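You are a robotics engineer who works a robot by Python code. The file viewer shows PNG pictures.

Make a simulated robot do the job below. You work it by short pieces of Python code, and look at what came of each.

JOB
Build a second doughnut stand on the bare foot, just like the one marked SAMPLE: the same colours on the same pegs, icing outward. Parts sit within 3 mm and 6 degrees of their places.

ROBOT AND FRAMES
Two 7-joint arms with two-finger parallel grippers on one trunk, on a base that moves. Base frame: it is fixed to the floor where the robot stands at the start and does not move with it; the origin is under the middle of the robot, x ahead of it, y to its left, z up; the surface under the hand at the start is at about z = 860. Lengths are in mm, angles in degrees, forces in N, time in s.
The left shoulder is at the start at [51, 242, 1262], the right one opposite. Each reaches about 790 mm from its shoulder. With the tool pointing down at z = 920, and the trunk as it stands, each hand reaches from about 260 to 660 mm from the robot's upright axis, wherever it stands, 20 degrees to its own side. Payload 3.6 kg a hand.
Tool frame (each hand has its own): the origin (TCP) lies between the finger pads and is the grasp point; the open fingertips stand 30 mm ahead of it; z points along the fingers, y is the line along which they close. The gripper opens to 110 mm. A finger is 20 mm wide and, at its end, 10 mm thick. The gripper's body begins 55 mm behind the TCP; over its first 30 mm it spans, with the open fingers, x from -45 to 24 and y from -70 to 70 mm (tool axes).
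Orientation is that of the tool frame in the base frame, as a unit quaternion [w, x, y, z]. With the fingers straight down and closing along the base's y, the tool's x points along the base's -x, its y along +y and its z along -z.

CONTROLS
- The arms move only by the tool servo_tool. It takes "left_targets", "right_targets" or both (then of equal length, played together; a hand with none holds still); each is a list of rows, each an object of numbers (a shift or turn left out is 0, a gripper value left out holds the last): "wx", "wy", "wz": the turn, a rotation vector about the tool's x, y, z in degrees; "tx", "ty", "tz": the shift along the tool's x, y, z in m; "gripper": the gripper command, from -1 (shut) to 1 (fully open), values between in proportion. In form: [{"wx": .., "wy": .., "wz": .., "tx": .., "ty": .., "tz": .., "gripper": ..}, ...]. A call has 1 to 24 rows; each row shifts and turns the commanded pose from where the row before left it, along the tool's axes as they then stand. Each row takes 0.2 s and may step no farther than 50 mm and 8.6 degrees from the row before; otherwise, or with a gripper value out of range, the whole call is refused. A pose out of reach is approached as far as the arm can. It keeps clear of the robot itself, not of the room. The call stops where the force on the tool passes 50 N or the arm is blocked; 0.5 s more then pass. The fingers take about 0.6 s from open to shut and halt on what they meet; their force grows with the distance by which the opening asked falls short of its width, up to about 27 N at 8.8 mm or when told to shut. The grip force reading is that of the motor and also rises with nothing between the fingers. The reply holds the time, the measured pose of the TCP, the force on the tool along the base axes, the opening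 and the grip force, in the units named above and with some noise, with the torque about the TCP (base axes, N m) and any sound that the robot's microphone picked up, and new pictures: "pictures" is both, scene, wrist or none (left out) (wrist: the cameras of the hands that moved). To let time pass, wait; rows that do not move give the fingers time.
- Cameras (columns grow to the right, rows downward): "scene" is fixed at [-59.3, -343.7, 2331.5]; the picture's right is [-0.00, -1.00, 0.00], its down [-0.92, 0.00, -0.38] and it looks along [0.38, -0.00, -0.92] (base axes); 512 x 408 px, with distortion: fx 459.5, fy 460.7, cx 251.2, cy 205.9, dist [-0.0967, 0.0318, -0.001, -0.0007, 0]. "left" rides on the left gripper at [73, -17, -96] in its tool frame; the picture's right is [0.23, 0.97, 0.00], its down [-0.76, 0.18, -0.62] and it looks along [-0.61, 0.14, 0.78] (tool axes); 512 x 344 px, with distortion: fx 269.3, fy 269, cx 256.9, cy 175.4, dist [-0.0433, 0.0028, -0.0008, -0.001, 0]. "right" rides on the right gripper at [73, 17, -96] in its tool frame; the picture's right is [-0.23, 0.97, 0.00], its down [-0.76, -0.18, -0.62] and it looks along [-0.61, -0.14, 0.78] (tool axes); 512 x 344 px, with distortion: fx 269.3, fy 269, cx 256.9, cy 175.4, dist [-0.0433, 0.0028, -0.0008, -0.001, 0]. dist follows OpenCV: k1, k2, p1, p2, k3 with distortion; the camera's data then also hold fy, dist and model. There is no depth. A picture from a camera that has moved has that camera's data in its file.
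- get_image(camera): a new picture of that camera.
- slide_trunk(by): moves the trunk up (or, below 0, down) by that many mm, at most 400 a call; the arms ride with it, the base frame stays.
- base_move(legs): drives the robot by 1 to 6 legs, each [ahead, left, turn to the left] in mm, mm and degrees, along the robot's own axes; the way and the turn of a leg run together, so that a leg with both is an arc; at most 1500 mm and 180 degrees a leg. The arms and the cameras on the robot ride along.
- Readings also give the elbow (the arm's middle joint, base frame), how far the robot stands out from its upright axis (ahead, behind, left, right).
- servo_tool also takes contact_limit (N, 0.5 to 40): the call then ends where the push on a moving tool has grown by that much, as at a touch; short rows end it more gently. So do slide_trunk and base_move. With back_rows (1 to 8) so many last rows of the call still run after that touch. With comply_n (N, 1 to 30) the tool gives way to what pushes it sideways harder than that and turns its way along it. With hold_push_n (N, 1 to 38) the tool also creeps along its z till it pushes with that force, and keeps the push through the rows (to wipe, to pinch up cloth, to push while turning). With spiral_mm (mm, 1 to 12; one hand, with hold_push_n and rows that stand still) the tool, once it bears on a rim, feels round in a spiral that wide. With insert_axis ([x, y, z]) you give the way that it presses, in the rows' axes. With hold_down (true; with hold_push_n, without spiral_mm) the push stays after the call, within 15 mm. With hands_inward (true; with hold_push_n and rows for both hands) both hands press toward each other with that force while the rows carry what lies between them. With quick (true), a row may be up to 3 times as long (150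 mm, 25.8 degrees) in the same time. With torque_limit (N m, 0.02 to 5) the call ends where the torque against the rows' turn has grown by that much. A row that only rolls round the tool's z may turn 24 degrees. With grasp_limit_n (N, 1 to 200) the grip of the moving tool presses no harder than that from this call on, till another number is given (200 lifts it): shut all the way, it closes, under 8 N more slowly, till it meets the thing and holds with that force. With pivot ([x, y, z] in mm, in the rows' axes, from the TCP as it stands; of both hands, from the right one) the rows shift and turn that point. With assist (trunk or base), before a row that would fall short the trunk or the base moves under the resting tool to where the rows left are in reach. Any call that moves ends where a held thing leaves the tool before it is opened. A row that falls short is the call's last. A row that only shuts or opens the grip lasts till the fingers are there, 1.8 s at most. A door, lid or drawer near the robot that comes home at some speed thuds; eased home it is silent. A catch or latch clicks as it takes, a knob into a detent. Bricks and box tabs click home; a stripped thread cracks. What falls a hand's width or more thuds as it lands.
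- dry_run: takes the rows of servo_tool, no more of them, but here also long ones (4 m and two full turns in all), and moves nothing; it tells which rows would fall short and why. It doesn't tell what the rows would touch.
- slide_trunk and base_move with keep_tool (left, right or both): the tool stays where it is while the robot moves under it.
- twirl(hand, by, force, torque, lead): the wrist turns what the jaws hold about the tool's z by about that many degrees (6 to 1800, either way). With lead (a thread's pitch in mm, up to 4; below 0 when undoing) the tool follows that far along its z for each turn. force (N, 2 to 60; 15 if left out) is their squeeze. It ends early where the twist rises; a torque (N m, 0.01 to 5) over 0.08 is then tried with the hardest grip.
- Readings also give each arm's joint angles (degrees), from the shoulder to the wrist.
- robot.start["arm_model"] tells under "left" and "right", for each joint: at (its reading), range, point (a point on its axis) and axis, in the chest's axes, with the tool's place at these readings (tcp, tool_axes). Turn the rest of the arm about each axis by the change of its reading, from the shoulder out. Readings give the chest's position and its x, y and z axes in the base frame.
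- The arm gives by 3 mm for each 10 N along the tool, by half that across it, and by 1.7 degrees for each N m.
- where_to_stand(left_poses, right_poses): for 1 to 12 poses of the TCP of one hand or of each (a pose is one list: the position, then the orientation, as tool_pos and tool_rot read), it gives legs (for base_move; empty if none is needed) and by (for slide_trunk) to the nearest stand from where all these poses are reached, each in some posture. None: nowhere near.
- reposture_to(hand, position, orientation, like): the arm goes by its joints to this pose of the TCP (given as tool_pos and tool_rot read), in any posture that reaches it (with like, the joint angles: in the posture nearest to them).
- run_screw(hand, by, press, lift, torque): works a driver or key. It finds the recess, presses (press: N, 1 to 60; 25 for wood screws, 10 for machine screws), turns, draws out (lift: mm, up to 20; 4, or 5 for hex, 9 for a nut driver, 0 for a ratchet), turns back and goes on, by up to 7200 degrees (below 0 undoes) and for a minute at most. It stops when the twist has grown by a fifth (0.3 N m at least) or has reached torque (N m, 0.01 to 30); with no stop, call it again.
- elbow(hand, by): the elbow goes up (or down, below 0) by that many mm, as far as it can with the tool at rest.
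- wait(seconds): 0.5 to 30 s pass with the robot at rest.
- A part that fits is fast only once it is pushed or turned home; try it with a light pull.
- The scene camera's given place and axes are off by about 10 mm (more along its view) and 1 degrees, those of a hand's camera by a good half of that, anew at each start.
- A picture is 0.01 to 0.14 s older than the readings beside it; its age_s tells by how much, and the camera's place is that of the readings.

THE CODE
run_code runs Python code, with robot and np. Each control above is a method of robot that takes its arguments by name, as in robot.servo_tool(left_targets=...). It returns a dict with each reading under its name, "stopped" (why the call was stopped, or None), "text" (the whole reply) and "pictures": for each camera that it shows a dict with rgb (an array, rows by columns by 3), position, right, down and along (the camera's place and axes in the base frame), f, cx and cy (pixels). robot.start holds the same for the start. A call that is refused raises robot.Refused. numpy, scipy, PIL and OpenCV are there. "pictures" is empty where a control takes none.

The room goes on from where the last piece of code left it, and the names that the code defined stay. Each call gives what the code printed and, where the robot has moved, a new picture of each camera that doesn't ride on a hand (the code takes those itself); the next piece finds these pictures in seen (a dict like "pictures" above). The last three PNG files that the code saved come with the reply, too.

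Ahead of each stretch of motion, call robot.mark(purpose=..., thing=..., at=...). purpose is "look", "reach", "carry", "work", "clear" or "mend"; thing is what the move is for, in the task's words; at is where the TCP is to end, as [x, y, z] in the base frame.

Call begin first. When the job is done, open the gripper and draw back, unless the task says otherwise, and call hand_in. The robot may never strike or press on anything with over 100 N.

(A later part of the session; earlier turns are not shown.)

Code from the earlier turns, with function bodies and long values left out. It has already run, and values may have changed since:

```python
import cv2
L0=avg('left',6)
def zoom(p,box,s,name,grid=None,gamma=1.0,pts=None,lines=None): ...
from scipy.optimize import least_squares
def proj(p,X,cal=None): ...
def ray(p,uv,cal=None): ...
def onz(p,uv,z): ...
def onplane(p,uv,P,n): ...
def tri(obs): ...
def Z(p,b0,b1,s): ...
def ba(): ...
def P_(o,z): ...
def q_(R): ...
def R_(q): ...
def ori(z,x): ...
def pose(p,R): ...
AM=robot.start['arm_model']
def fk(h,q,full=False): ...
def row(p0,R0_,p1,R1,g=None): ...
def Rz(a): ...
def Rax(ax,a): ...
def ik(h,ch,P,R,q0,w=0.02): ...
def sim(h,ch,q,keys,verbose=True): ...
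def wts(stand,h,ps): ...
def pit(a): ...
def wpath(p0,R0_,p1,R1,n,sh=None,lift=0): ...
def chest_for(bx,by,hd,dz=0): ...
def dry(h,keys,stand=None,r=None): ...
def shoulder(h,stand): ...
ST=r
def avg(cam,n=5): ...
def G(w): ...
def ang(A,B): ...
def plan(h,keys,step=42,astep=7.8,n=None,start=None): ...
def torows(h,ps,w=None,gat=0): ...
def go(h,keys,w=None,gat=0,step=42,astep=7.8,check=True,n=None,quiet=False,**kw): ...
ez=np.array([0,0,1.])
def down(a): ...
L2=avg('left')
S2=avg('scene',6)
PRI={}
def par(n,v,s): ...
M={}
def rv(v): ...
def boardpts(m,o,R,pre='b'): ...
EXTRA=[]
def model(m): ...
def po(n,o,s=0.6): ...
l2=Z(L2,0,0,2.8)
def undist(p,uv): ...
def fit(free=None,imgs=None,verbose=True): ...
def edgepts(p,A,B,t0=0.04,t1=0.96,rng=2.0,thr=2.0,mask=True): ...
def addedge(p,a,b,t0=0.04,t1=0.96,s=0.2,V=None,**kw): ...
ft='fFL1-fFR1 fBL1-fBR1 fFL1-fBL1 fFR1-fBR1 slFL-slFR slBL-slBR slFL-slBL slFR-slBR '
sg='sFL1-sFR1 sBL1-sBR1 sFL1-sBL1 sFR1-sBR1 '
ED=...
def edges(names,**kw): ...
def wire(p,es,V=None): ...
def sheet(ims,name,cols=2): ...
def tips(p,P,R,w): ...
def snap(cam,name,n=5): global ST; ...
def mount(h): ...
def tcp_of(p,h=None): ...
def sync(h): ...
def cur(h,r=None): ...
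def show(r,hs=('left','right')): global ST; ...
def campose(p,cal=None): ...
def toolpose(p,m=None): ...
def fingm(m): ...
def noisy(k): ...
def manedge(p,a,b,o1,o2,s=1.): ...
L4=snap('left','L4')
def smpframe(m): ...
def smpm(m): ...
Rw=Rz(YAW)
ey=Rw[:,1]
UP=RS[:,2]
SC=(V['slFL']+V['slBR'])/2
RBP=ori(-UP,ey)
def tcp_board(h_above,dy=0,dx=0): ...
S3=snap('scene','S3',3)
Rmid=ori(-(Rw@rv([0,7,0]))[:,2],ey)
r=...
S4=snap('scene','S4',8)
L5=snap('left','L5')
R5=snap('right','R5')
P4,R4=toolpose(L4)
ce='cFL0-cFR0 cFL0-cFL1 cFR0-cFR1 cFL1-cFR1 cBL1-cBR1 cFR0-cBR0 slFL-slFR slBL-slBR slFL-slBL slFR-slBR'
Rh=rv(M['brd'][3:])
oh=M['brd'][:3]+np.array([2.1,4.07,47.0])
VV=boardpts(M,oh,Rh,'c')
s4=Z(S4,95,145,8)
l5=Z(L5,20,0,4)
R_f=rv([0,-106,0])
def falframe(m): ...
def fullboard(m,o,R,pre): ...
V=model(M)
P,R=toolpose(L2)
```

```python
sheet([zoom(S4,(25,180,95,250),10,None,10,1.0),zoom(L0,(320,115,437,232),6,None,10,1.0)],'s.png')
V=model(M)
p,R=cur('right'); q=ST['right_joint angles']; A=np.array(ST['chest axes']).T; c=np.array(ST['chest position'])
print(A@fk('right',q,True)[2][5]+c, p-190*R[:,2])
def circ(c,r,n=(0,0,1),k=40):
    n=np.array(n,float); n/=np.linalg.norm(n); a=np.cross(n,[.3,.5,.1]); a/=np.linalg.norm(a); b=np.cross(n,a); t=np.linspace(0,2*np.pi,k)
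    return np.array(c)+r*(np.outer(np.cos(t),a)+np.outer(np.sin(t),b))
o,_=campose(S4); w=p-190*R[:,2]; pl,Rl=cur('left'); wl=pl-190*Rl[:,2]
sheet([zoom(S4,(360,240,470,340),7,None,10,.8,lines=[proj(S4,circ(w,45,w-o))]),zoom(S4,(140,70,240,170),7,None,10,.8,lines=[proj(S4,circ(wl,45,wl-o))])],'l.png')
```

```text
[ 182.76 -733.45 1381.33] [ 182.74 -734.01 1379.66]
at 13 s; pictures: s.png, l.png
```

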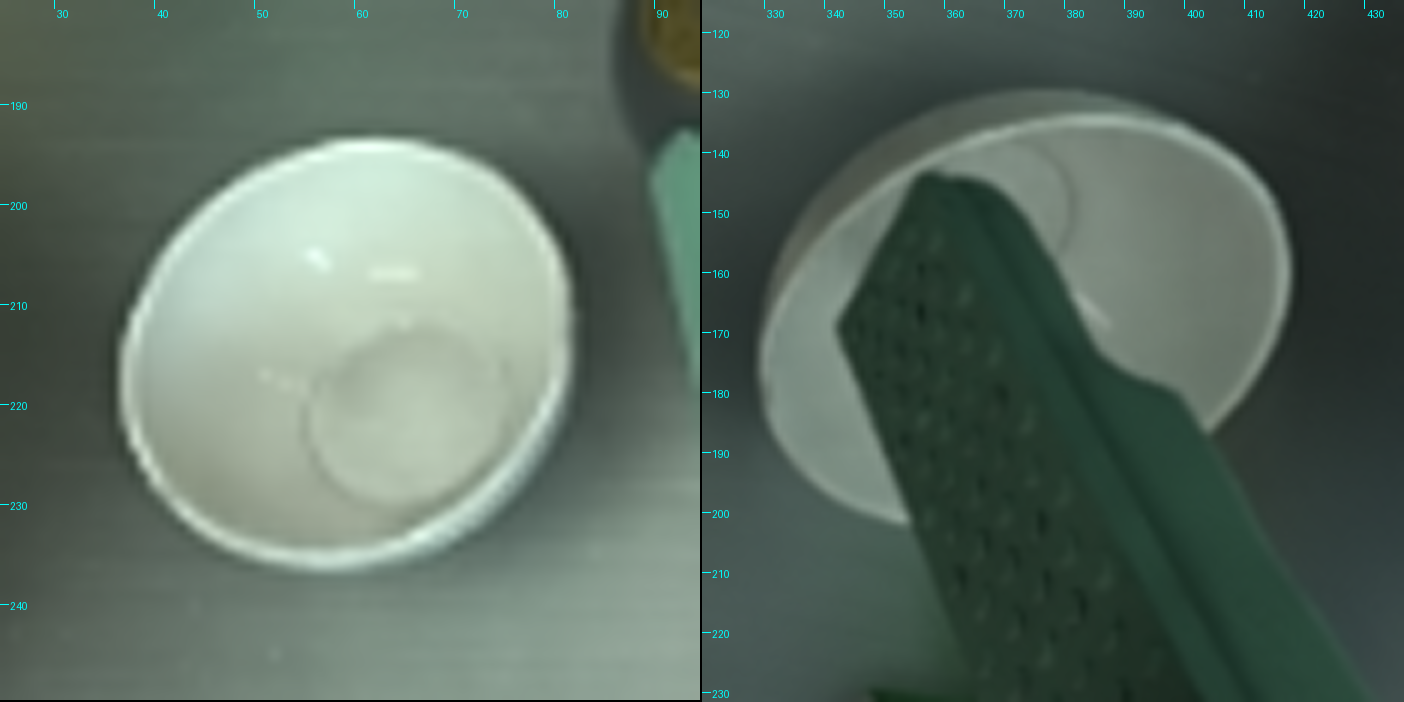

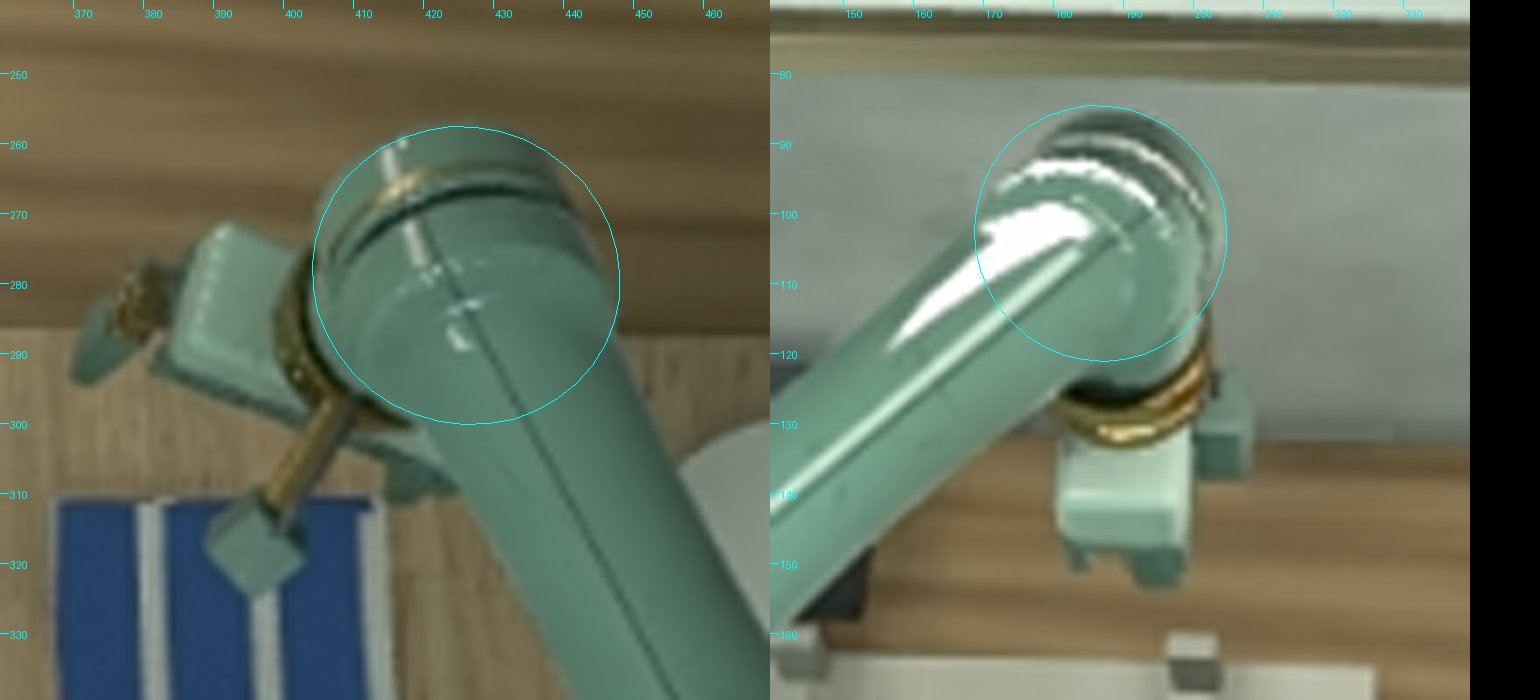

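```python
a=Z(S4,25,180,10); b=Z(L0,320,115,6)
ob=[a(*t) for t in ((370,137),(118,375),(325,573),(573,320),(200,215),(500,178),(170,515))]+[b(x-702,y) for x,y in ((1090,113),(1293,270),(757,360),(880,521),(1230,410),(1220,143),(800,468))]
def f(v): return [np.linalg.norm(P_(o,v[2])[:2]-v[:2])-v[3] for o in ob]
s=least_squares(f,[500,268,915,77]); BOWL=s.x; print(BOWL,s.fun)
rim=circ(BOWL[:3],BOWL[3],k=80)
oF,RF=falframe(M); uF=RF[:,2]; yF=RF[:,1]; nF=RF[:,0]
def sidepose(hb,depth,slant,lift):
    """hb from bottom edge, TCP depth inside left edge, slant deg, TCP lift over mid-plane"""
    P=oF+uF*hb+yF*(140.3-depth)+nF*(9+lift); z=-yF*np.cos(np.radians(slant))-nF*np.sin(np.radians(slant))
    return P,ori(z,uF)
def clear(P,R,w):
    wr=P-190*R[:,2]; seg=P-np.linspace(110,190,9)[:,None]*R[:,2]
    db=np.linalg.norm(seg[:,None]-rim[None],axis=-1).min()-46
    body=np.array([P+R@[x,y,z] for x in (-24,24) for y in (-57,57) for z in (-55,-110)])
    tipi=P+R@[0,w/2,30]; tipo=P+R@[9.5,w/2+10,30]; tipu=P+R@[0,-w/2,30]; E=oF+yF*140.3+uF*((P-oF)@uF)
    return 'wrist %s bowl %.0f body z %.0f lowtip gap %.1f z %.0f uptip gap %.1f edge gap %.1f'%(wr.round(),db,body[:,2].min(),-(tipi-oF)@nF,tipo[2],(tipu-oF)@nF-18,w/2-(E-P)@R[:,1])
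for args in ((110,-40,25,15),(110,-20,20,12),(110,15,15,10),(110,48,12,8),(110,48,8,14),(110,48,12,14),(110,48,15,10)):
    P,R=sidepose(*args); print(args,P,clear(P,R,66))
chn=(np.array(ST['chest position']),np.array(ST['chest axes']).T)
Rfin=ori(-ey,UP); Pfin=SC+UP*(110-26)+ey*92
K=[('abv',sidepose(110,-30,40,130)[0],sidepose(110,-30,40,130)[1]),('pre',)+sidepose(110,-40,25,15),('in',)+sidepose(110,48,12,8),('lift',)+sidepose(110,48,0,60),('lift',)+sidepose(110,48,0,130),('roll',np.array([500,-150,1090]),ori(-ey,[-1,0,1])),('pre',Pfin+UP*50,Rfin),('fin',Pfin,Rfin)]
sim('left',chn,np.array(ST['left_joint angles']),K); print(dry('left',K))
```

```text
[502.6  263.67 927.12  75.68] [ 1.08  0.38  1.83 -0.1  -0.76 -0.46  0.55 -1.11 -0.53  0.29  1.06 -0.39 -0.64 -1.2 ]
(110, -40, 25, 15) [528.93  72.25 941.8 ] wrist [ 522.  244. 1022.] bowl 18 body z 910 lowtip gap 18.6 z 889 uptip gap 23.2 edge gap 28.2
(110, -20, 20, 12) [528.22  52.3  938.57] wrist [ 525.  230. 1004.] bowl 13 body z 900 lowtip gap 20.3 z 887 uptip gap 23.7 edge gap 20.1
(110, 15, 15, 10) [526.19  17.39 936.07] wrist [528. 201. 987.] bowl 9 body z 892 lowtip gap 20.6 z 886 uptip gap 25.1 edge gap 10.8
(110, 48, 12, 8) [524.3  -15.53 933.61] wrist [528. 170. 975.] bowl 6 body z 886 lowtip gap 21.5 z 884 uptip gap 25.0 edge gap 6.4
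(110, 48, 8, 14) [522.86 -15.51 939.43] wrist [530. 172. 968.] bowl -0 body z 887 lowtip gap 13.9 z 891 uptip gap 33.5 edge gap 3.5
(110, 48, 12, 14) [522.86 -15.51 939.43] wrist [527. 170. 981.] bowl 12 body z 892 lowtip gap 15.5 z 890 uptip gap 31.0 edge gap 0.5
(110, 48, 15, 10) [523.82 -15.52 935.55] wrist [525. 168. 986.] bowl 17 body z 891 lowtip gap 20.6 z 885 uptip gap 25.1 edge gap 2.2
       abv [ 105.  106. -113.   91.  163.  -83.    5.] err 0.0 worst 0.0 elbow [ 200.  217. 1241.]
       pre [ 129.  107. -146.   84.  163.  -73.  -11.] err 56.3 worst 56.3 elbow [ 208.  210. 1202.]
        in [ 122.  103. -146.   98.  163.  -56.  -14.] err 85.9 worst 85.9 elbow [ 221.  210. 1218.]
      lift [ 169.  142. -146.   84.  162. -112.   23.] err 47.6 worst 86.4 elbow [ 178.  116. 1030.]
      lift [ 169.  137. -145.   91.  163. -109.   30.] err 31.1 worst 42.2 elbow [ 189.  133. 1048.]
      roll [ 169.  146. -146.  116.  145.  -88.   97.] err 57.7 worst 57.7 elbow [ 168.  102. 1016.]
       pre [ 157.  146. -146.  143.  124.  -74.  170.] err 237.2 worst 237.2 elbow [ 121.  120. 1031.]
       fin [ 151.  146. -146.  143.  123.  -73.  165.] err 252.6 worst 252.6 elbow [  99.  129. 1043.]
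left : row 2, 3, 4, 5, 6, 7, 8 (row 2: joint 3, 5 at its end; short by 67.0 mm and 9.0 degrees; another posture of the arm reaches the last pose)
at 13 s; pictures: scene
```

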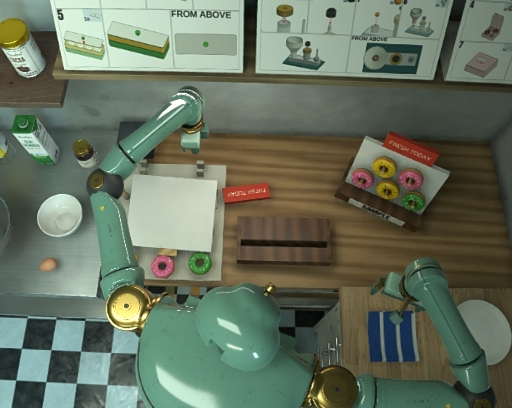

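```python
def allik(h,ch,P,R,n=40,seed=0):
    rg=np.array(AM[h]['range']); rs=np.random.RandomState(seed); out=[]
    for i in range(n):
        q,e,el=ik(h,ch,P,R,rg[:,0]+(rg[:,1]-rg[:,0])*(0.1+.8*rs.rand(7)),w=0.003)
        if e<0.5: out.append((q,el,min((q-rg[:,0]).min(),(rg[:,1]-q).min())))
    return sorted(out,key=lambda o:(np.sign(o[0][5]),o[1][2]))
for k in (K[2],K[-1]):
    print(k[0])
    for q,el,mg in allik('left',chn,k[1],k[2],24): print('  ',q.round(),el.round(),round(mg))
```

```text
in
   [  11.   37.   28.   60.  155. -135.   27.] [ 259.   75. 1024.] 9
   [  11.   37.   28.   60.  155. -135.   27.] [ 259.   75. 1024.] 9
   [  40.   73.  -79.   60. -149.  -96.  -28.] [ 315.  153. 1170.] 15
   [  44.   73.  -86.   60. -147.  -96.  -29.] [ 319.  152. 1174.] 17
   [  45.   73.  -86.   60. -146.  -96.  -30.] [ 319.  152. 1175.] 18
   [  48.   73.  -91.   60. -144.  -96.  -31.] [ 322.  151. 1178.] 20
   [  82.   33.  146.   60.  -13. -162.  -17.] [ 432.   -9. 1181.] 1
   [  82.   33.  146.   60.  -13. -162.  -17.] [ 432.   -9. 1181.] 1
   [ 12.  66. -31.  60. -51.  98. 106.] [ 283.  155. 1128.] 58
   [ 30.  72. -64.  60. -33.  96.  98.] [ 306.  156. 1160.] 58
   [ 45.  73. -87.  60. -24.  96.  92.] [ 320.  152. 1175.] 58
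   [ 82.  33. 146.  60.  21. 162.  18.] [ 432.   -9. 1181.] 1
   [ 82.  33. 146.  60.  21. 162.  18.] [ 432.   -9. 1181.] 1
fin
   [  6.  10.  -6. 101. 115. -73. 138.] [193. -54. 956.] 33
   [ 17.  36. -36. 101. 138. -39. 114.] [ 276.   40. 1012.] 26
   [  56.   51.  -92.  101. -139.  -32.   44.] [ 381.   54. 1122.] 25
   [  66.   50. -106.  101. -123.  -37.   35.] [ 399.   43. 1146.] 41
   [   7.   12.   -8.  101. -103.   70.  -82.] [198. -45. 958.] 35
   [  8.  21. -17. 101. -91.  59. -80.] [222. -10. 971.] 43
   [ 15.  34. -33. 101. -68.  42. -85.] [ 268.   35. 1005.] 43
   [ 16.  35. -34. 101. -66.  41. -85.] [ 271.   37. 1008.] 43
   [ 16.  35. -34. 101. -65.  41. -86.] [ 272.   37. 1008.] 43
   [ 20.  39. -41. 101. -54.  36. -91.] [ 289.   48. 1024.] 43
   [ 21.  40. -43. 101. -51.  35. -93.] [ 294.   50. 1028.] 43
   [ 23.  41. -46. 101. -47.  33. -95.] [ 300.   52. 1033.] 43
   [  27.   44.  -52.  101.  -37.   31. -102.] [ 313.   57. 1046.] 43
   [  35.   48.  -64.  101.  -16.   28. -117.] [ 336.   61. 1070.] 43
   [  39.   49.  -70.  101.   -6.   28. -125.] [ 346.   62. 1081.] 43
   [  92.   35. -146.  101.   62.   65.  171.] [ 447.  -33. 1226.] 1
at 13 s; pictures: none, as the robot has not moved
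```

```python
def rodr(w,a): return cv2.Rodrigues(np.array(w,float)*np.radians(a))[0]
ZG={}
for h in ('left','right'):
    m=AM[h]; T=np.eye(3); ws=[]
    for i in range(7):
        a=np.array(m['axis'][i]); a/=np.linalg.norm(a); ws.append(T@a); T=T@rodr(a,-m['at'][i])
    P,R,pts=fk(h,np.zeros(7),True); ZG[h]=dict(w=ws,S=pts[1],E=pts[3],W=pts[5],R=R,rg=np.array(m['range']))
def sp1(w,p,q):
    p=p-w*(w@p); q=q-w*(w@q); return np.degrees(np.arctan2(w@np.cross(p,q),p@q))
def dav(w1,w2,w3,R,sg):
    p=w3; q=R@w3; d=w1@w2; a=(d*(w2@p)-w1@q)/(d*d-1); b=(d*(w1@q)-w2@p)/(d*d-1); x=np.cross(w1,w2); g=(1-a*a-b*b-2*a*b*d)/(x@x)
    if g<0: return None
    z=a*w1+b*w2+sg*np.sqrt(g)*x; t2=sp1(w2,p,z); t1=sp1(w1,z,q); Rr=(rodr(w1,t1)@rodr(w2,t2)).T@R; v=np.cross(w3,[.3,.8,.1])
    return np.array([t1,t2,sp1(w3,v,Rr@v)])
def aik(h,ch,P,R,psi,br=-1):
    """psi: 0 elbow straight down, 90 elbow out"""
    g=ZG[h]; w=g['w']; c,A=ch; Rc=A.T@R; Wc=A.T@(np.array(P,float)-c)-190*Rc[:,2]; d=Wc-g['S']; D=np.linalg.norm(d); d=d/D
    if 'tab' not in g:
        qs=np.arange(11.2,175,.5); g['tab']=(qs[::-1],np.array([np.linalg.norm(g['E']+rodr(w[3],a)@(g['W']-g['E'])-g['S']) for a in qs])[::-1])
    if D>g['tab'][1][-1]: return None
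    q4=np.interp(D,g['tab'][1],g['tab'][0]); d0=g['E']+rodr(w[3],q4)@(g['W']-g['E'])-g['S']; e0=g['E']-g['S']
    dn=A.T@(-ez); dn=dn-d*(dn@d); dn/=np.linalg.norm(dn); out=np.cross(d,dn)*(1 if h=='left' else -1); e=dn*np.cos(np.radians(psi))+out*np.sin(np.radians(psi))
    Rs=ori(d,e)@ori(d0,e0).T; rg=g['rg']; mg=lambda q,s:min((q-rg[s,0]).min(),(rg[s,1]-q).min())
    q123=max([dav(w[0],w[1],w[2],Rs,s) for s in (1,-1)],key=lambda q:mg(q,slice(0,3)))
    Rw_=(Rs@rodr(w[3],q4)).T@Rc@g['R'].T; ws=[dav(w[4],w[5],w[6],Rw_,s) for s in (1,-1)]
    if ws[0] is None: return None
    q=np.r_[q123,q4,[x for x in ws if x[1]*br>=0][0]]
    return q,mg(q,slice(0,7)),A@(g['S']+Rs@e0)+c
def psi_of(h,ch,q):
    c,A=ch; pts=fk(h,q,True)[2]; d=pts[5]-pts[1]; d/=np.linalg.norm(d); dn=A.T@(-ez); dn=dn-d*(dn@d); dn/=np.linalg.norm(dn); out=np.cross(d,dn)*(1 if h=='left' else -1); e=pts[3]-pts[1]
    return np.degrees(np.arctan2(e@out,e@dn))
def psimap(h,ch,K,br=-1,ps=range(-45,151,15)):
    print('%8s'%'',' '.join('%5d'%p for p in ps))
    for k in K:
        o=[aik(h,ch,k[-2],k[-1],p,br) for p in ps]; rg=ZG[h]['rg']
        print('%8s'%(k[0] if len(k)>2 else ''),' '.join('    -' if x is None else '%3d/%d'%(x[1],1+np.argmin(np.minimum(x[0]-rg[:,0],rg[:,1]-x[0]))) for x in o))
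def chnow(): return (np.array(ST['chest position']),np.array(ST['chest axes']).T)
print(psi_of('left',chn,ST['left_joint angles']),aik('left',chn,*cur('left'),psi_of('left',chn,ST['left_joint angles'])),psi_of('right',chn,ST['right_joint angles']))
psimap('left',chn,[('now',)+cur('left')]+K)
for st in ((0,-295,-21.7,-150),(0,-120,-21.7,0),(0,-120,0,-100)):
    print(st); psimap('left',chest_for(*st),K)
```

```text
80.4262238937045 (array([  99.94,   43.83,  -79.22,   73.77,  142.31, -134.71,   11.73]), np.float64(21.689692588516863), array([ 439.18,    1.44, 1289.36])) 75.61026193440031
           -45   -30   -15     0    15    30    45    60    75    90   105   120   135   150
     now     -     -     -     -     -     -     -  -2/6  21/5  20/5  16/5  10/5   0/3  -9/5
     abv     -     -     -     -     -   8/5  15/5  15/5  12/5   5/5  -4/5 -15/5   0/5  17/5
     pre     -     -     -     -  -8/6  14/5  12/5   6/5  -1/5 -10/5  -9/5   2/5  16/5   3/3
      in     -     -     -     -   6/6   9/5   6/5   0/5  -8/5 -13/5  -1/5  12/5  26/5   7/3
    lift     -     -     -     -     - -10/5 -10/5 -15/5  -8/5   0/5  12/5  24/5  35/3   3/3
    lift     -     -     -     -  -7/5 -12/5 -11/5 -15/5  -9/5   0/5  10/5  23/5  11/1  13/1
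    roll     -     -     -  10/5  14/5  14/5   9/5   2/5  -9/5  -8/5   8/5   8/1  19/1  19/1
     pre  -9/2   0/2  11/2  18/7  23/7  30/7  37/4  22/5  -7/5  16/5  36/3  15/3  -1/3  -6/1
     fin  -8/2   1/2  11/2  23/2  34/2  41/7  32/5  14/5 -14/5  18/5  37/3  17/3   0/3 -12/3
(0, -295, -21.7, -150)
           -45   -30   -15     0    15    30    45    60    75    90   105   120   135   150
     abv     -     -     -     -     -     - -11/5  -7/5  -8/5 -13/5 -10/5   0/5  11/5   9/2
     pre     -     -     -     -     -  -9/6  -9/5  -8/5 -11/5 -13/5  -5/5   5/5  18/5  32/5
      in     -     -     -     -     -  -8/5  -5/5  -7/5 -12/5 -11/5   0/5  12/5  25/5  34/2
    lift     -     -     -     -  -3/5 -13/5 -13/5 -10/5  -4/5   4/5  14/5  26/5  39/5  33/2
    lift     -     -     -     -  -6/5 -11/5 -11/5  -7/5   0/5   8/5  19/5  30/5  30/2  23/2
    roll     -     -  -9/5   4/5   8/5   8/5   4/5  -3/5 -15/5  -1/5  16/5  23/4  22/2  12/2
     pre     -  -1/2   8/7   3/7  -1/7  -4/7  -7/7  -1/7  11/4  11/4  11/4  11/4   9/2  -3/2
     fin -14/2  -2/2  -3/7  -7/7  -3/7   0/7   4/7  11/7  12/4  12/4  12/4   7/1   8/2  -3/2
(0, -120, -21.7, 0)
           -45   -30   -15     0    15    30    45    60    75    90   105   120   135   150
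     abv     -     -     -     -  16/6  29/4  29/4  29/4  29/4  28/5  16/5  -4/5   0/5  19/2
     pre     -     -     -  12/6  32/6  34/5  31/5  25/5  16/5   5/5 -10/5  -3/5   0/3  -4/1
      in     -     -  12/6  31/2  35/5  31/5  25/5  16/5   5/5  -9/5  -4/5  15/5  11/3  -8/3
    lift     -     -   2/6  20/5  21/5  17/5  11/5   2/5  -8/5  -8/5   8/5  25/5   8/3 -10/3
    lift     -     -   0/6  17/5  19/5  18/5  13/5   5/5  -6/5 -10/5   7/5  16/3   0/1   5/1
    roll     -   5/2  15/2  26/2  37/4  37/4  32/5  20/5   0/5  -2/5  27/5  11/3   0/1   3/2
     pre -12/2  -3/2   6/2  16/2  25/2  33/2  39/2  12/5  13/5  46/2  32/3  18/3   5/3  -6/3
     fin -10/2  -1/2   7/2  16/2  25/2  32/2  27/5  -7/5  20/5  43/2  30/3  16/3   3/3  -8/3
(0, -120, 0, -100)
           -45   -30   -15     0    15    30    45    60    75    90   105   120   135   150
     abv     -     -     -     -  15/6  30/5  32/5  31/5  26/5  18/5   5/5 -13/5   4/5  -2/2
     pre     -     -     -  15/6  33/5  32/5  29/5  23/5  14/5   1/5 -14/5   1/5   4/1   1/2
      in     -     -  16/2  25/2  35/2  32/5  25/5  16/5   4/5 -11/5   0/5  19/3   2/3  -7/2
    lift     -     -  16/2  26/2  24/5  20/5  13/5   2/5 -10/5  -4/5  13/5  18/3   2/3  -7/2
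    lift     -     -  15/2  24/5  24/5  21/5  14/5   4/5  -8/5  -5/5  14/5  14/3   4/2  -5/2
    roll -15/2  -5/2   5/2  16/2  27/2  37/2  35/5  22/5   2/5  -4/5  26/5  20/3   6/3  -5/3
     pre -25/2 -16/2  -8/2   0/2   6/2  12/2  17/2  20/2  -6/5  21/2  18/2  14/2   9/2   2/2
     fin -22/2 -14/2  -5/2   1/2   8/2  14/2  18/2  20/2  -7/5  20/2  17/2  12/2   6/2   0/2
at 13 s; pictures: none, as the robot has not moved
```

```python
def sidepose(hb,depth,slant,lift,yaw=0):
    P=oF+uF*hb+yF*(140.3-depth)+nF*(9+lift); zi=-yF*np.cos(np.radians(yaw))-uF*np.sin(np.radians(yaw)); xi=uF*np.cos(np.radians(yaw))-yF*np.sin(np.radians(yaw))
    return P,ori(zi*np.cos(np.radians(slant))-nF*np.sin(np.radians(slant)),xi)
def route(yaw=0):
    Rfin=ori(-ey*np.cos(np.radians(yaw))-UP*np.sin(np.radians(yaw)),UP); Pfin=SC+UP*(105-25)+ey*94
    return [('abv',)+sidepose(105,-30,45,130,yaw),('pre',)+sidepose(105,-40,25,15,yaw),('in',)+sidepose(105,46,14,10,yaw),('lift',)+sidepose(105,46,7,30,yaw),('lift',)+sidepose(105,46,7,130,yaw),('roll',np.array([500,-200,1080]),Rax(ey,-50)@Rfin),('pre',Pfin+UP*50,Rfin),('fin',Pfin,Rfin),('out',Pfin+ey*90+UP*20,Rfin)]
for st in ((0,-130,0,-100),(0,-130,0,0),(0,-80,-5,0),(0,-80,-10,-60),(0,-100,-21.7,0),(0,-40,-21.7,0),(0,-180,0,0)):
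    for yaw in (0,12):
        print(st,yaw,dry('left',route(yaw),st)[:150])
psimap('left',chest_for(0,-110,-4,0),route(0))
```

```text
(0, -130, 0, -100) 0 every row is in reach
(0, -130, 0, -100) 12 every row is in reach
(0, -130, 0, 0) 0 every row is in reach
(0, -130, 0, 0) 12 every row is in reach
(0, -80, -5, 0) 0 every row is in reach
(0, -80, -5, 0) 12 every row is in reach
(0, -80, -10, -60) 0 every row is in reach
(0, -80, -10, -60) 12 every row is in reach
(0, -100, -21.7, 0) 0 every row is in reach
(0, -100, -21.7, 0) 12 every row is in reach
(0, -40, -21.7, 0) 0 every row is in reach
(0, -40, -21.7, 0) 12 every row is in reach
(0, -180, 0, 0) 0 every row is in reach
(0, -180, 0, 0) 12 every row is in reach
           -45   -30   -15     0    15    30    45    60    75    90   105   120   135   150
     abv     -     -     -   0/6  25/6  42/4  42/4  42/4  40/5  32/5  20/5   0/5  -4/5   0/2
     pre     -   0/6  17/6  32/2  40/2  39/5  32/5  23/5  12/5  -1/5 -14/5   3/5   8/3  -7/3
      in   7/6  13/2  20/2  27/2  34/2  34/5  24/5  13/5   0/5 -15/5   0/5  19/5   9/3  -5/3
    lift  -5/6  13/2  20/2  27/2  33/5  25/5  16/5   5/5  -8/5  -8/5   8/5  26/5   9/3  -5/3
    lift     -     -  17/2  27/2  31/5  27/5  20/5  11/5  -1/5 -13/5   5/5  19/3   1/3  -4/2
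    roll -11/2  -2/2   7/2  16/2  25/2  33/2  28/5  12/5  -9/5   4/5  30/5  20/3   6/3  -5/3
     pre -17/2 -10/2  -3/2   2/2   8/2  12/2  16/2  -2/5  -2/5  18/2  15/2  11/2   5/3  -6/3
     fin -15/2  -8/2  -2/2   2/2   7/2  11/2  10/5 -11/5   4/5  15/2  12/2   9/2   1/3 -10/3
     out -12/2  -4/2   4/2  12/2  19/2  25/2  24/5   2/5  -6/5  23/5  29/3  16/3   4/3  -7/3
at 13 s; pictures: scene
```

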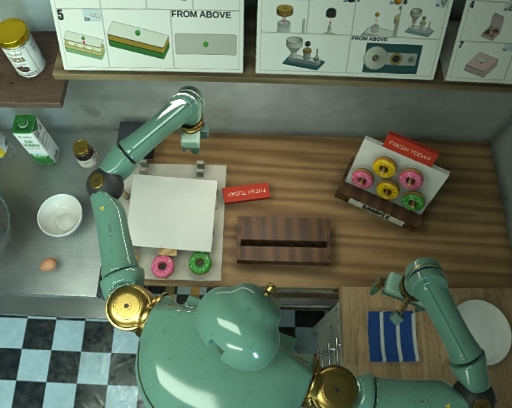

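```python
SGC=SC+UP*(205.7+27.8)   # sign centre when seated
def leftsign(beta,depth=40):
    z=-ey*np.cos(np.radians(beta))-UP*np.sin(np.radians(beta)); return SGC+ey*(79-depth)+UP*3,ori(z,UP+ey*0.3)
for st in ((0,-170,0,-60),(0,-190,-5,-60),(0,-170,0,0)):
    ch=chest_for(*st); print(st,shoulder('left',st),shoulder('right',st))
    KK=route(0)+[('s%d'%b,leftsign(b)[0]+UP*d,leftsign(b)[1]) for b in (0,25) for d in (35,0)]
    print(dry('left',KK,st)[:200]); psimap('left',ch,KK[2:5]+KK[7:8]+KK[9:])
    psimap('right',ch,[('pick%d'%a,[602,-310,893],down(a)) for a in (97,-83)])
```

```text
(0, -170, 0, -60) [  73.35   71.9  1200.7 ] [  73.36 -411.5  1200.71]
every row is in reach
           -45   -30   -15     0    15    30    45    60    75    90   105   120   135   150
      in     -     -  11/6  29/2  33/5  28/5  21/5  12/5   0/5 -13/5  -2/5  16/5   5/3  -8/1
    lift     -     -   9/6  28/5  25/5  20/5  13/5   4/5  -7/5 -10/5   6/5  23/5   6/3  -9/3
    lift     -     -  -1/6  20/5  22/5  19/5  14/5   6/5  -5/5 -11/5   5/5  15/3   5/1   0/2
     fin -17/2  -8/2   0/2   7/2  14/2  20/2  25/2  10/5  -6/5  27/2  24/2  18/3   6/3  -3/3
      s0 -29/2 -21/2 -13/2  -5/2   1/2   7/2  12/2  16/2   8/5  -3/5  17/2  14/2  10/2   5/2
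      s0 -28/2 -20/2 -12/2  -4/2   2/2   8/2  13/2  17/2   3/5   4/5  17/2  14/2   9/2   4/2
     s25 -31/2 -24/2 -17/2 -11/2  -7/7  -6/7  -4/7   0/7   5/7  12/2  -5/5  -3/5   7/2   3/2
     s25 -31/2 -24/2 -16/2  -9/2  -6/7  -5/7  -3/7   0/7   6/7  14/2  -4/5  -2/5   7/2   3/2
           -45   -30   -15     0    15    30    45    60    75    90   105   120   135   150
  pick97  -5/2   0/2   7/2  14/2  18/7  14/7  13/7  13/7  15/7  18/7  22/7  24/3   9/3  -3/3
 pick-83  -5/2   0/2   7/2  14/2  21/2  27/2  33/2  37/2  40/2  40/2  39/3  24/3   9/3  -3/3
(0, -190, -5, -60) [  94.15   44.59 1200.7 ] [  52.03 -436.97 1200.71]
every row is in reach
           -45   -30   -15     0    15    30    45    60    75    90   105   120   135   150
      in     -     -  -3/6  22/6  29/5  26/5  20/5  12/5   1/5 -12/5  -3/5  13/5   4/3  -6/1
    lift     -     -  -9/6  21/5  21/5  18/5  12/5   3/5  -7/5 -11/5   4/5  21/5   4/3  -7/1
    lift     -     -     -  12/5  17/5  16/5  11/5   4/5  -6/5 -12/5   4/5   9/3  11/1   7/2
     fin -15/2  -5/2   3/2  13/2  21/2  28/2  34/2  16/5  -6/5  34/5  30/3  17/3   5/3  -4/3
      s0 -26/2 -17/2  -8/2   0/2   2/7   4/7   7/7  16/7  18/5  -1/5  29/2  25/2  17/3   6/3
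      s0 -25/2 -16/2  -6/2   2/2   6/7   8/7  12/7  21/7  13/5   9/5  28/2  25/2  16/3   5/3
     s25 -28/2 -20/2 -12/2  -4/2   0/7   0/7  -3/7  -7/7  -1/7   8/7   0/5  -5/5  18/2  10/3
     s25 -28/2 -19/2 -11/2  -2/2  -1/7  -2/7  -4/7  -7/7   0/7  10/7   1/5  -3/5  18/2   9/3
           -45   -30   -15     0    15    30    45    60    75    90   105   120   135   150
  pick97  -7/2  -2/2   2/2   8/2  13/2  18/2  20/7  20/7  21/7  23/7  25/2  23/2  11/3  -2/3
 pick-83  -7/2  -2/2   2/2   8/2  13/2  18/2  22/2  24/2  26/2  26/2  25/2  23/2  11/3  -2/3
(0, -170, 0, 0) [  51.84   71.9  1261.64] [  51.85 -411.5  1261.64]
every row is in reach
           -45   -30   -15     0    15    30    45    60    75    90   105   120   135   150
      in   1/6  14/6  23/2  29/2  36/2  28/5  19/5   8/5  -3/5 -13/5   1/5  18/5  11/3  -3/3
    lift     -   6/6  20/6  29/2  28/5  20/5  10/5   0/5 -12/5  -5/5   9/5  25/5  11/3  -3/3
    lift     -     -   5/6  25/5  24/5  20/5  13/5   4/5  -7/5 -10/5   5/5  21/3   3/3  -5/1
     fin -14/2  -7/2   0/2   6/2  12/2  17/2  15/5  -5/5  -1/5  21/2  18/2  14/2   2/3  -9/3
      s0 -25/2 -18/2 -11/2  -4/2   1/2   6/2  11/2  14/2  -8/5   4/5  14/2  11/2   7/2   1/2
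      s0 -23/2 -16/2  -9/2  -3/2   2/2   7/2  11/2  12/5 -12/5   9/5  13/2  10/2   6/2   0/2
     s25 -26/2 -20/2 -15/2  -9/2  -3/2   0/2   4/2   7/2   9/2   7/5 -12/5   1/5   4/2   0/2
     s25 -26/2 -20/2 -14/2  -8/2  -2/2   2/2   6/2   9/2  10/2   8/5 -12/5   2/5   4/2   0/2
           -45   -30   -15     0    15    30    45    60    75    90   105   120   135   150
  pick97   1/2   5/2   9/2  14/2  18/2  23/2  26/2  29/2  30/2  30/2  30/2  24/3   9/3  -4/3
 pick-83   1/2   5/2   9/2  14/2  18/2  23/2  26/2  29/2  30/2  30/2  30/2  24/3   9/3  -4/3
at 13 s; pictures: scene
```

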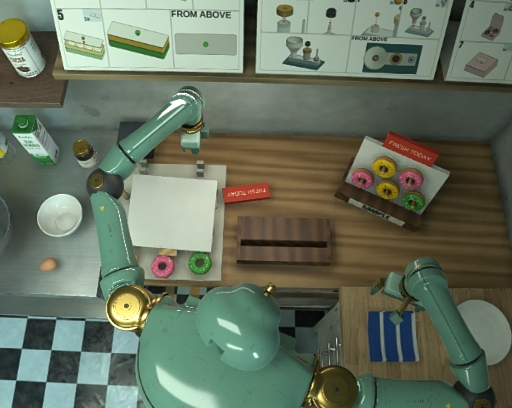

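```python
Pa,Ra=sidepose(105,-35,42,135)
c1,A1=chest_for(0,-170,-1,0); c0,A0=chnow(); Mx=A0@A1.T
robot.mark(purpose='mend',thing='fallen board of the doughnut stand',at=sidepose(105,46,14,10)[0].round().tolist())
print(Pa,Mx@(Pa-c1)+c0)
r=go('left',[(Mx@(Pa-c1)+c0,Mx@Ra)],w=68)
r=robot.base_move(legs=[[-27,123,20.7]]); show(r); print(r['robot x, y, heading'],r['chest position'])
STN=2
S6=snap('scene','S6',8); L6=snap('left','L6'); R6=snap('right','R6')
XE='XBL0-XBR0 XBR0-XBR1 XBL1-XBR1 XBL0-XBL1 XFL0-XFL1 mFL-mBL mBL-mBR mFR-mBR '
zoom(S6,(85,145,245,295),8,'s.png',10,1.2); zoom(L6,None,2.8,'l.png',20,0.9,lines=wire(L6,XE+ft)); zoom(R6,None,2.8,'r.png',20,0.9,lines=wire(R6,XE+ft+sg+'XFR0-XFR1'))
```

```text
[ 504.51   67.11 1059.39] [ 558.61 -252.03 1060.41]
stopped: None t 15.8
left [ 557.4  -253.58 1059.21] [556.0, -252.6, 1059.3] F [-0.3, 0.2, 0.0] T [0.01, 0.0, 0.03] w 68.2 0.1 q [69.5, 61.6, -68.9, 93.8, 139.0, -71.8, 29.3] el [385.4, 93.9, 1197.6]
  !! ["left joints allow a turn about the tool's z of: [250.0, -160.0]"]
  rows 11 miss [-1.2  -1.55 -1.2 ] 0.44 []
stopped: None t 17.6
left [ 504.97   65.71 1059.63] [504.5, 66.7, 1058.3] F [-0.1, -0.7, 1.0] T [-0.02, 0.01, -0.03] w 68.2 0.1 q [69.2, 61.7, -68.7, 93.6, 139.3, -71.7, 28.9] el [222.4, 328.3, 1196.6]
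right [ 321.99 -516.41 1189.68] [324.6, -517.1, 1191.7] F [-0.4, 0.2, -0.9] T [-0.02, -0.01, -0.01] w 109.9 0.1 q [92.1, 76.6, -61.1, 127.7, 163.1, -143.9, 110.9] el [140.4, -711.9, 1270.6]
[-0.4, -167.0, -1.0] [32.2, -170.6, 1263.7]
at 18 s; pictures: scene, s.png, l.png, r.png
```

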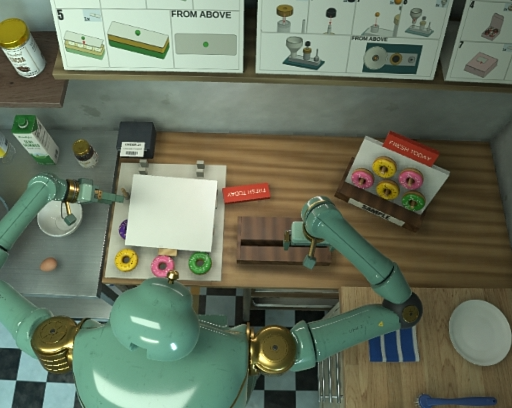

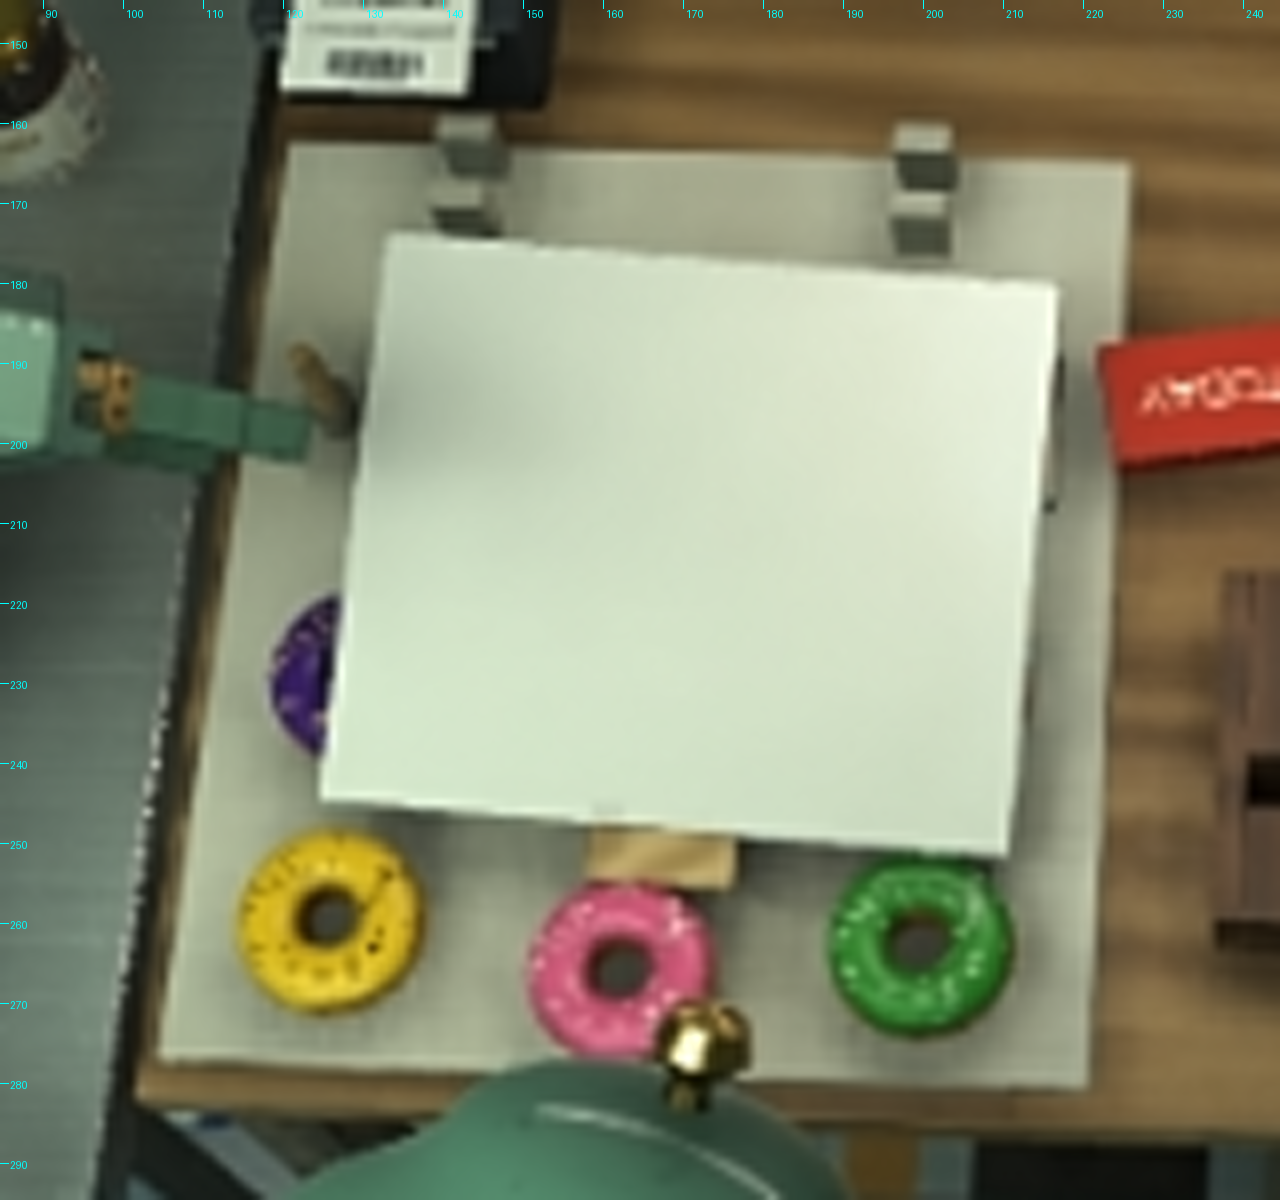

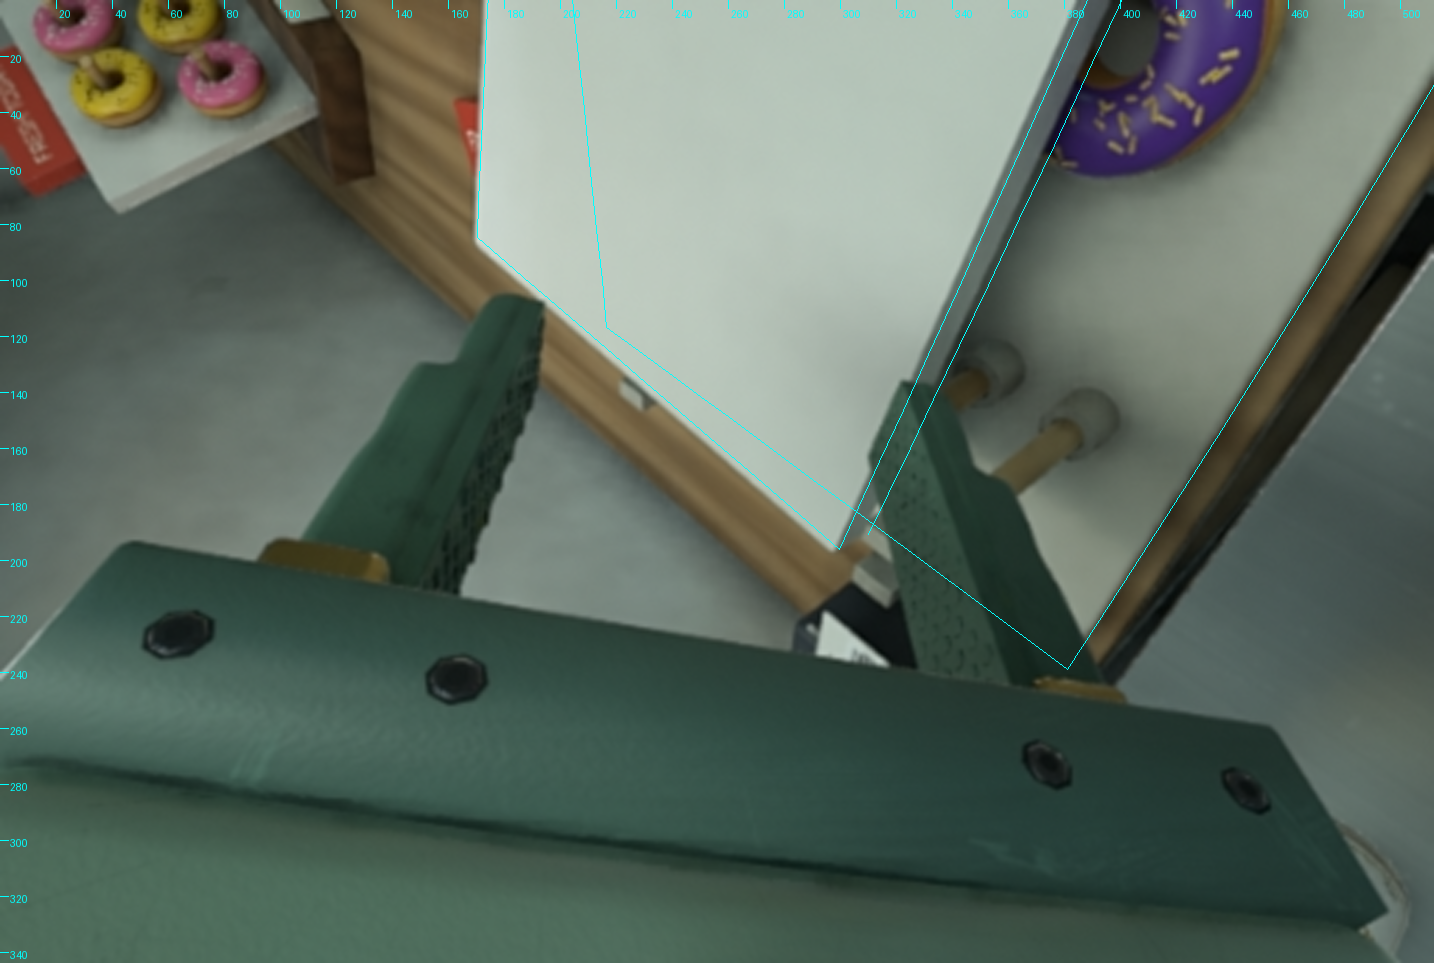

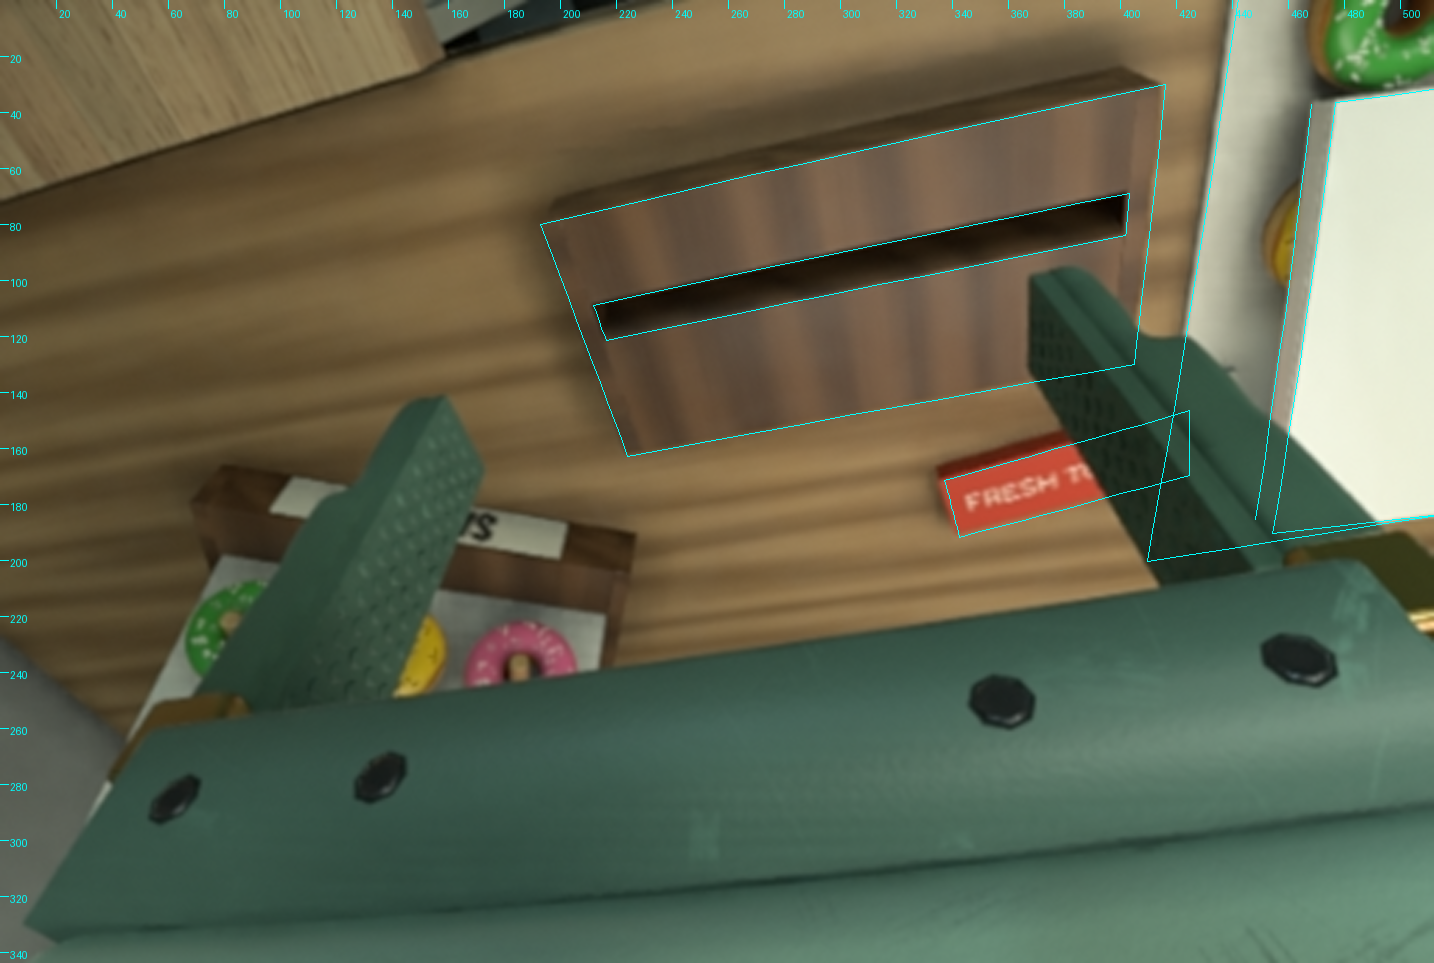

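```python
def noisy(k): par('n_'+k,np.zeros(6),[.5,.5,.5,.07,.07,.07])
noisy('L6'); noisy('R6'); PRI['st0']=(np.zeros(3),np.array([.1,.1,.01]))
l6=Z(L6,0,0,2.8); r6=Z(R6,0,0,2.8)
for k,o in [('XBR0',l6(474,240)),('XBL0',l6(836,552)),('SFL1',l6(111,206)),('SBL1',l6(121,214)),('SFLf',l6(316,103)),('SFLf',r6(606,616)),('SFRf',r6(221,555)),('labTR',r6(269,511)),('labBR',r6(293,477)),('sfootBR',r6(221,464))]: po(k,o,.9)
ED['L6']='XBL0-XBR0 XBR0-XBR1:.02:.5 XBL0-XBL1:.3:.8 mFL-mBL:.42:.9'; ED['R6']=ft+'sFL1-sFR1 sBL1-sBR1 sFR1-sBR1 XBR0-XBR1 XFR0-XFR1 XBL0-XBR0 XBL1-XBR1:.8:.98 mFR-mBR:.02:.6'
ED['S6']='XBL0-XBR0 XBR0-XBR1 XBL1-XBR1 XBL0-XBL1 mFL-mBL mBL-mBR'
edges(['L6','R6','S6'],rng=3); fit()
```

```text
no edge R6 XBL1 XBR1
  pt sFL1 L0 [ 1.59 -0.14]
  pt fFR1 L1 [-1.58 -0.24]
  pt sBR1 L1 [-0.3   1.03]
  pt sFL1 L2 [ 1.52 -1.08]
  pt sBL1 L2 [ 1.8  -0.97]
  pt btFL0 L2 [-1.04 -1.93]
  pt btFL1 L2 [-1.2  -0.14]
  pt bFL0 L2 [-3.47 -0.57]
  pt btFL0 L3 [-0.37 -1.05]
  pt XBL0 L6 [-1.34  0.18]
  pt SFL1 L6 [-1.82 -1.42]
  pt SFLf L6 [-0.19 -2.03]
  edge S2 sFL1 sFR1 [-0.06 -0.64]
  edge R0 fFL1 fBL1 [1.01 0.26]
  edge R0 sFR1 sBR1 [-0.11 -0.82]
  edge R0 bFR0 bFR1 [0.7  0.02]
  edge L2 slFL slFR [0.96 0.59]
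  edge L3 bBL1 bBR1 [-0.16 -0.98]
  edge S bFR0 bFR1 [0.71 0.69]
  edge R6 sFR1 sBR1 [ 1.03 -0.  ]
cost 154.5 763
scene [  3.16 -10.68  14.79   0.24   0.75  -0.58] +- [2.52 3.27 1.68 0.13 0.09 0.05]
left [ 1.49  2.31 -3.36  0.27 -0.31 -0.35] +- [0.15 0.32 0.67 0.05 0.05 0.05]
right [-1.09  1.23 -0.18 -0.26 -0.46 -0.3 ] +- [0.18 0.34 0.66 0.07 0.06 0.05]
st0 [-0.05  0.02 -0.  ] +- [0.1  0.1  0.01]
tz [860.46] +- [0.68]
foot [ 433.96 -474.6    -1.18  903.6 ] +- [0.38 0.36 0.06 0.62]
footd [304.93 149.81 -26.65  22.02 280.57] +- [0.35 0.22 0.13 0.15 0.38]
brd [689.07 -90.06 872.2    0.08  -0.05  -1.14] +- [0.48 0.41 2.55 0.1  0.11 0.09]
brdd [279.81 229.9   18.2   90.32 175.38  90.17] +- [0.35 2.51 0.17 2.6  2.63 0.62]
ten [59.85  9.76 21.57] +- [0.74 0.21 0.15]
sign [ 607.35 -351.09    7.33  882.5 ] +- [0.53 0.39 0.17 0.86]
signd [158.83  55.41] +- [0.39 0.28]
mat [516.59 -86.44  -1.2  418.91 378.7  865.95] +- [0.46 0.34 0.06 0.58 0.42 0.63]
P_peg1 [596.81  62.14 927.38] +- [6.6  2.17 8.53]
P_peg2 [593.9   21.63 929.96] +- [2.09 1.58 2.41]
P_peg3 [592.98 -18.23 930.26] +- [1.73 1.39 1.98]
P_peg4 [593.01 -58.26 929.55] +- [1.13 0.86 1.97]
P_peg5 [591.11 -98.32 929.95] +- [0.67 0.62 1.28]
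P_labTR [ 495.26 -886.24  899.64] +- [1.72 2.46 2.38]
P_labBR [ 492.98 -885.17  862.86] +- [1.82 2.58 2.73]
P_sfootBR [ 473.44 -934.12  858.24] +- [1.73 2.85 2.75]
P_sbrdBR [ 521.28 -942.72  902.22] +- [2.45 4.39 3.63]
fing [ 9.5  29.7   0.57] +- [0.1  0.44 0.21]
scr [ 23.31  24.95  45.47 -64.02] +- [0.41 0.24 0.4  0.61]
n_L0 [-0.02 -0.14 -0.44  0.04 -0.01  0.03] +- [0.36 0.35 0.34 0.04 0.05 0.04]
n_R0 [ 0.31 -0.32 -0.46  0.07 -0.02 -0.01] +- [0.32 0.33 0.3  0.05 0.05 0.04]
n_L1 [-0.29 -0.02  0.31 -0.02 -0.03  0.01] +- [0.33 0.32 0.29 0.04 0.04 0.04]
n_R1 [-0.02  0.03 -0.02 -0.01  0.   -0.  ] +- [0.38 0.36 0.39 0.05 0.05 0.05]
n_L2 [-0.37  0.06  0.76 -0.05 -0.02 -0.05] +- [0.29 0.28 0.26 0.04 0.04 0.04]
n_L3 [-0.    0.27  0.02 -0.09  0.03 -0.07] +- [0.32 0.29 0.36 0.05 0.05 0.04]
smp [ 582.29 -816.29  -26.16   15.41  207.31] +- [0.8  0.8  0.15 0.3  0.59]
ssg [-0.7  16.79] +- [0.63 0.77]
fal [ 628.49 -116.19  944.41    1.01    1.95   -4.11] +- [0.37 0.41 0.67 0.1  0.12 0.09]
Hb [232.94] +- [0.41]
n_L5 [ 0.3  -0.06 -0.42  0.09  0.    0.04] +- [0.34 0.33 0.36 0.05 0.04 0.04]
n_L6 [ 0.46 -0.25 -0.24  0.05  0.02  0.05] +- [0.42 0.38 0.4  0.06 0.06 0.06]
n_R6 [ 0.61  0.46  0.16 -0.08  0.05  0.04] +- [0.4  0.38 0.34 0.05 0.05 0.05]
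at 18 s; pictures: none, as the robot has not moved
```

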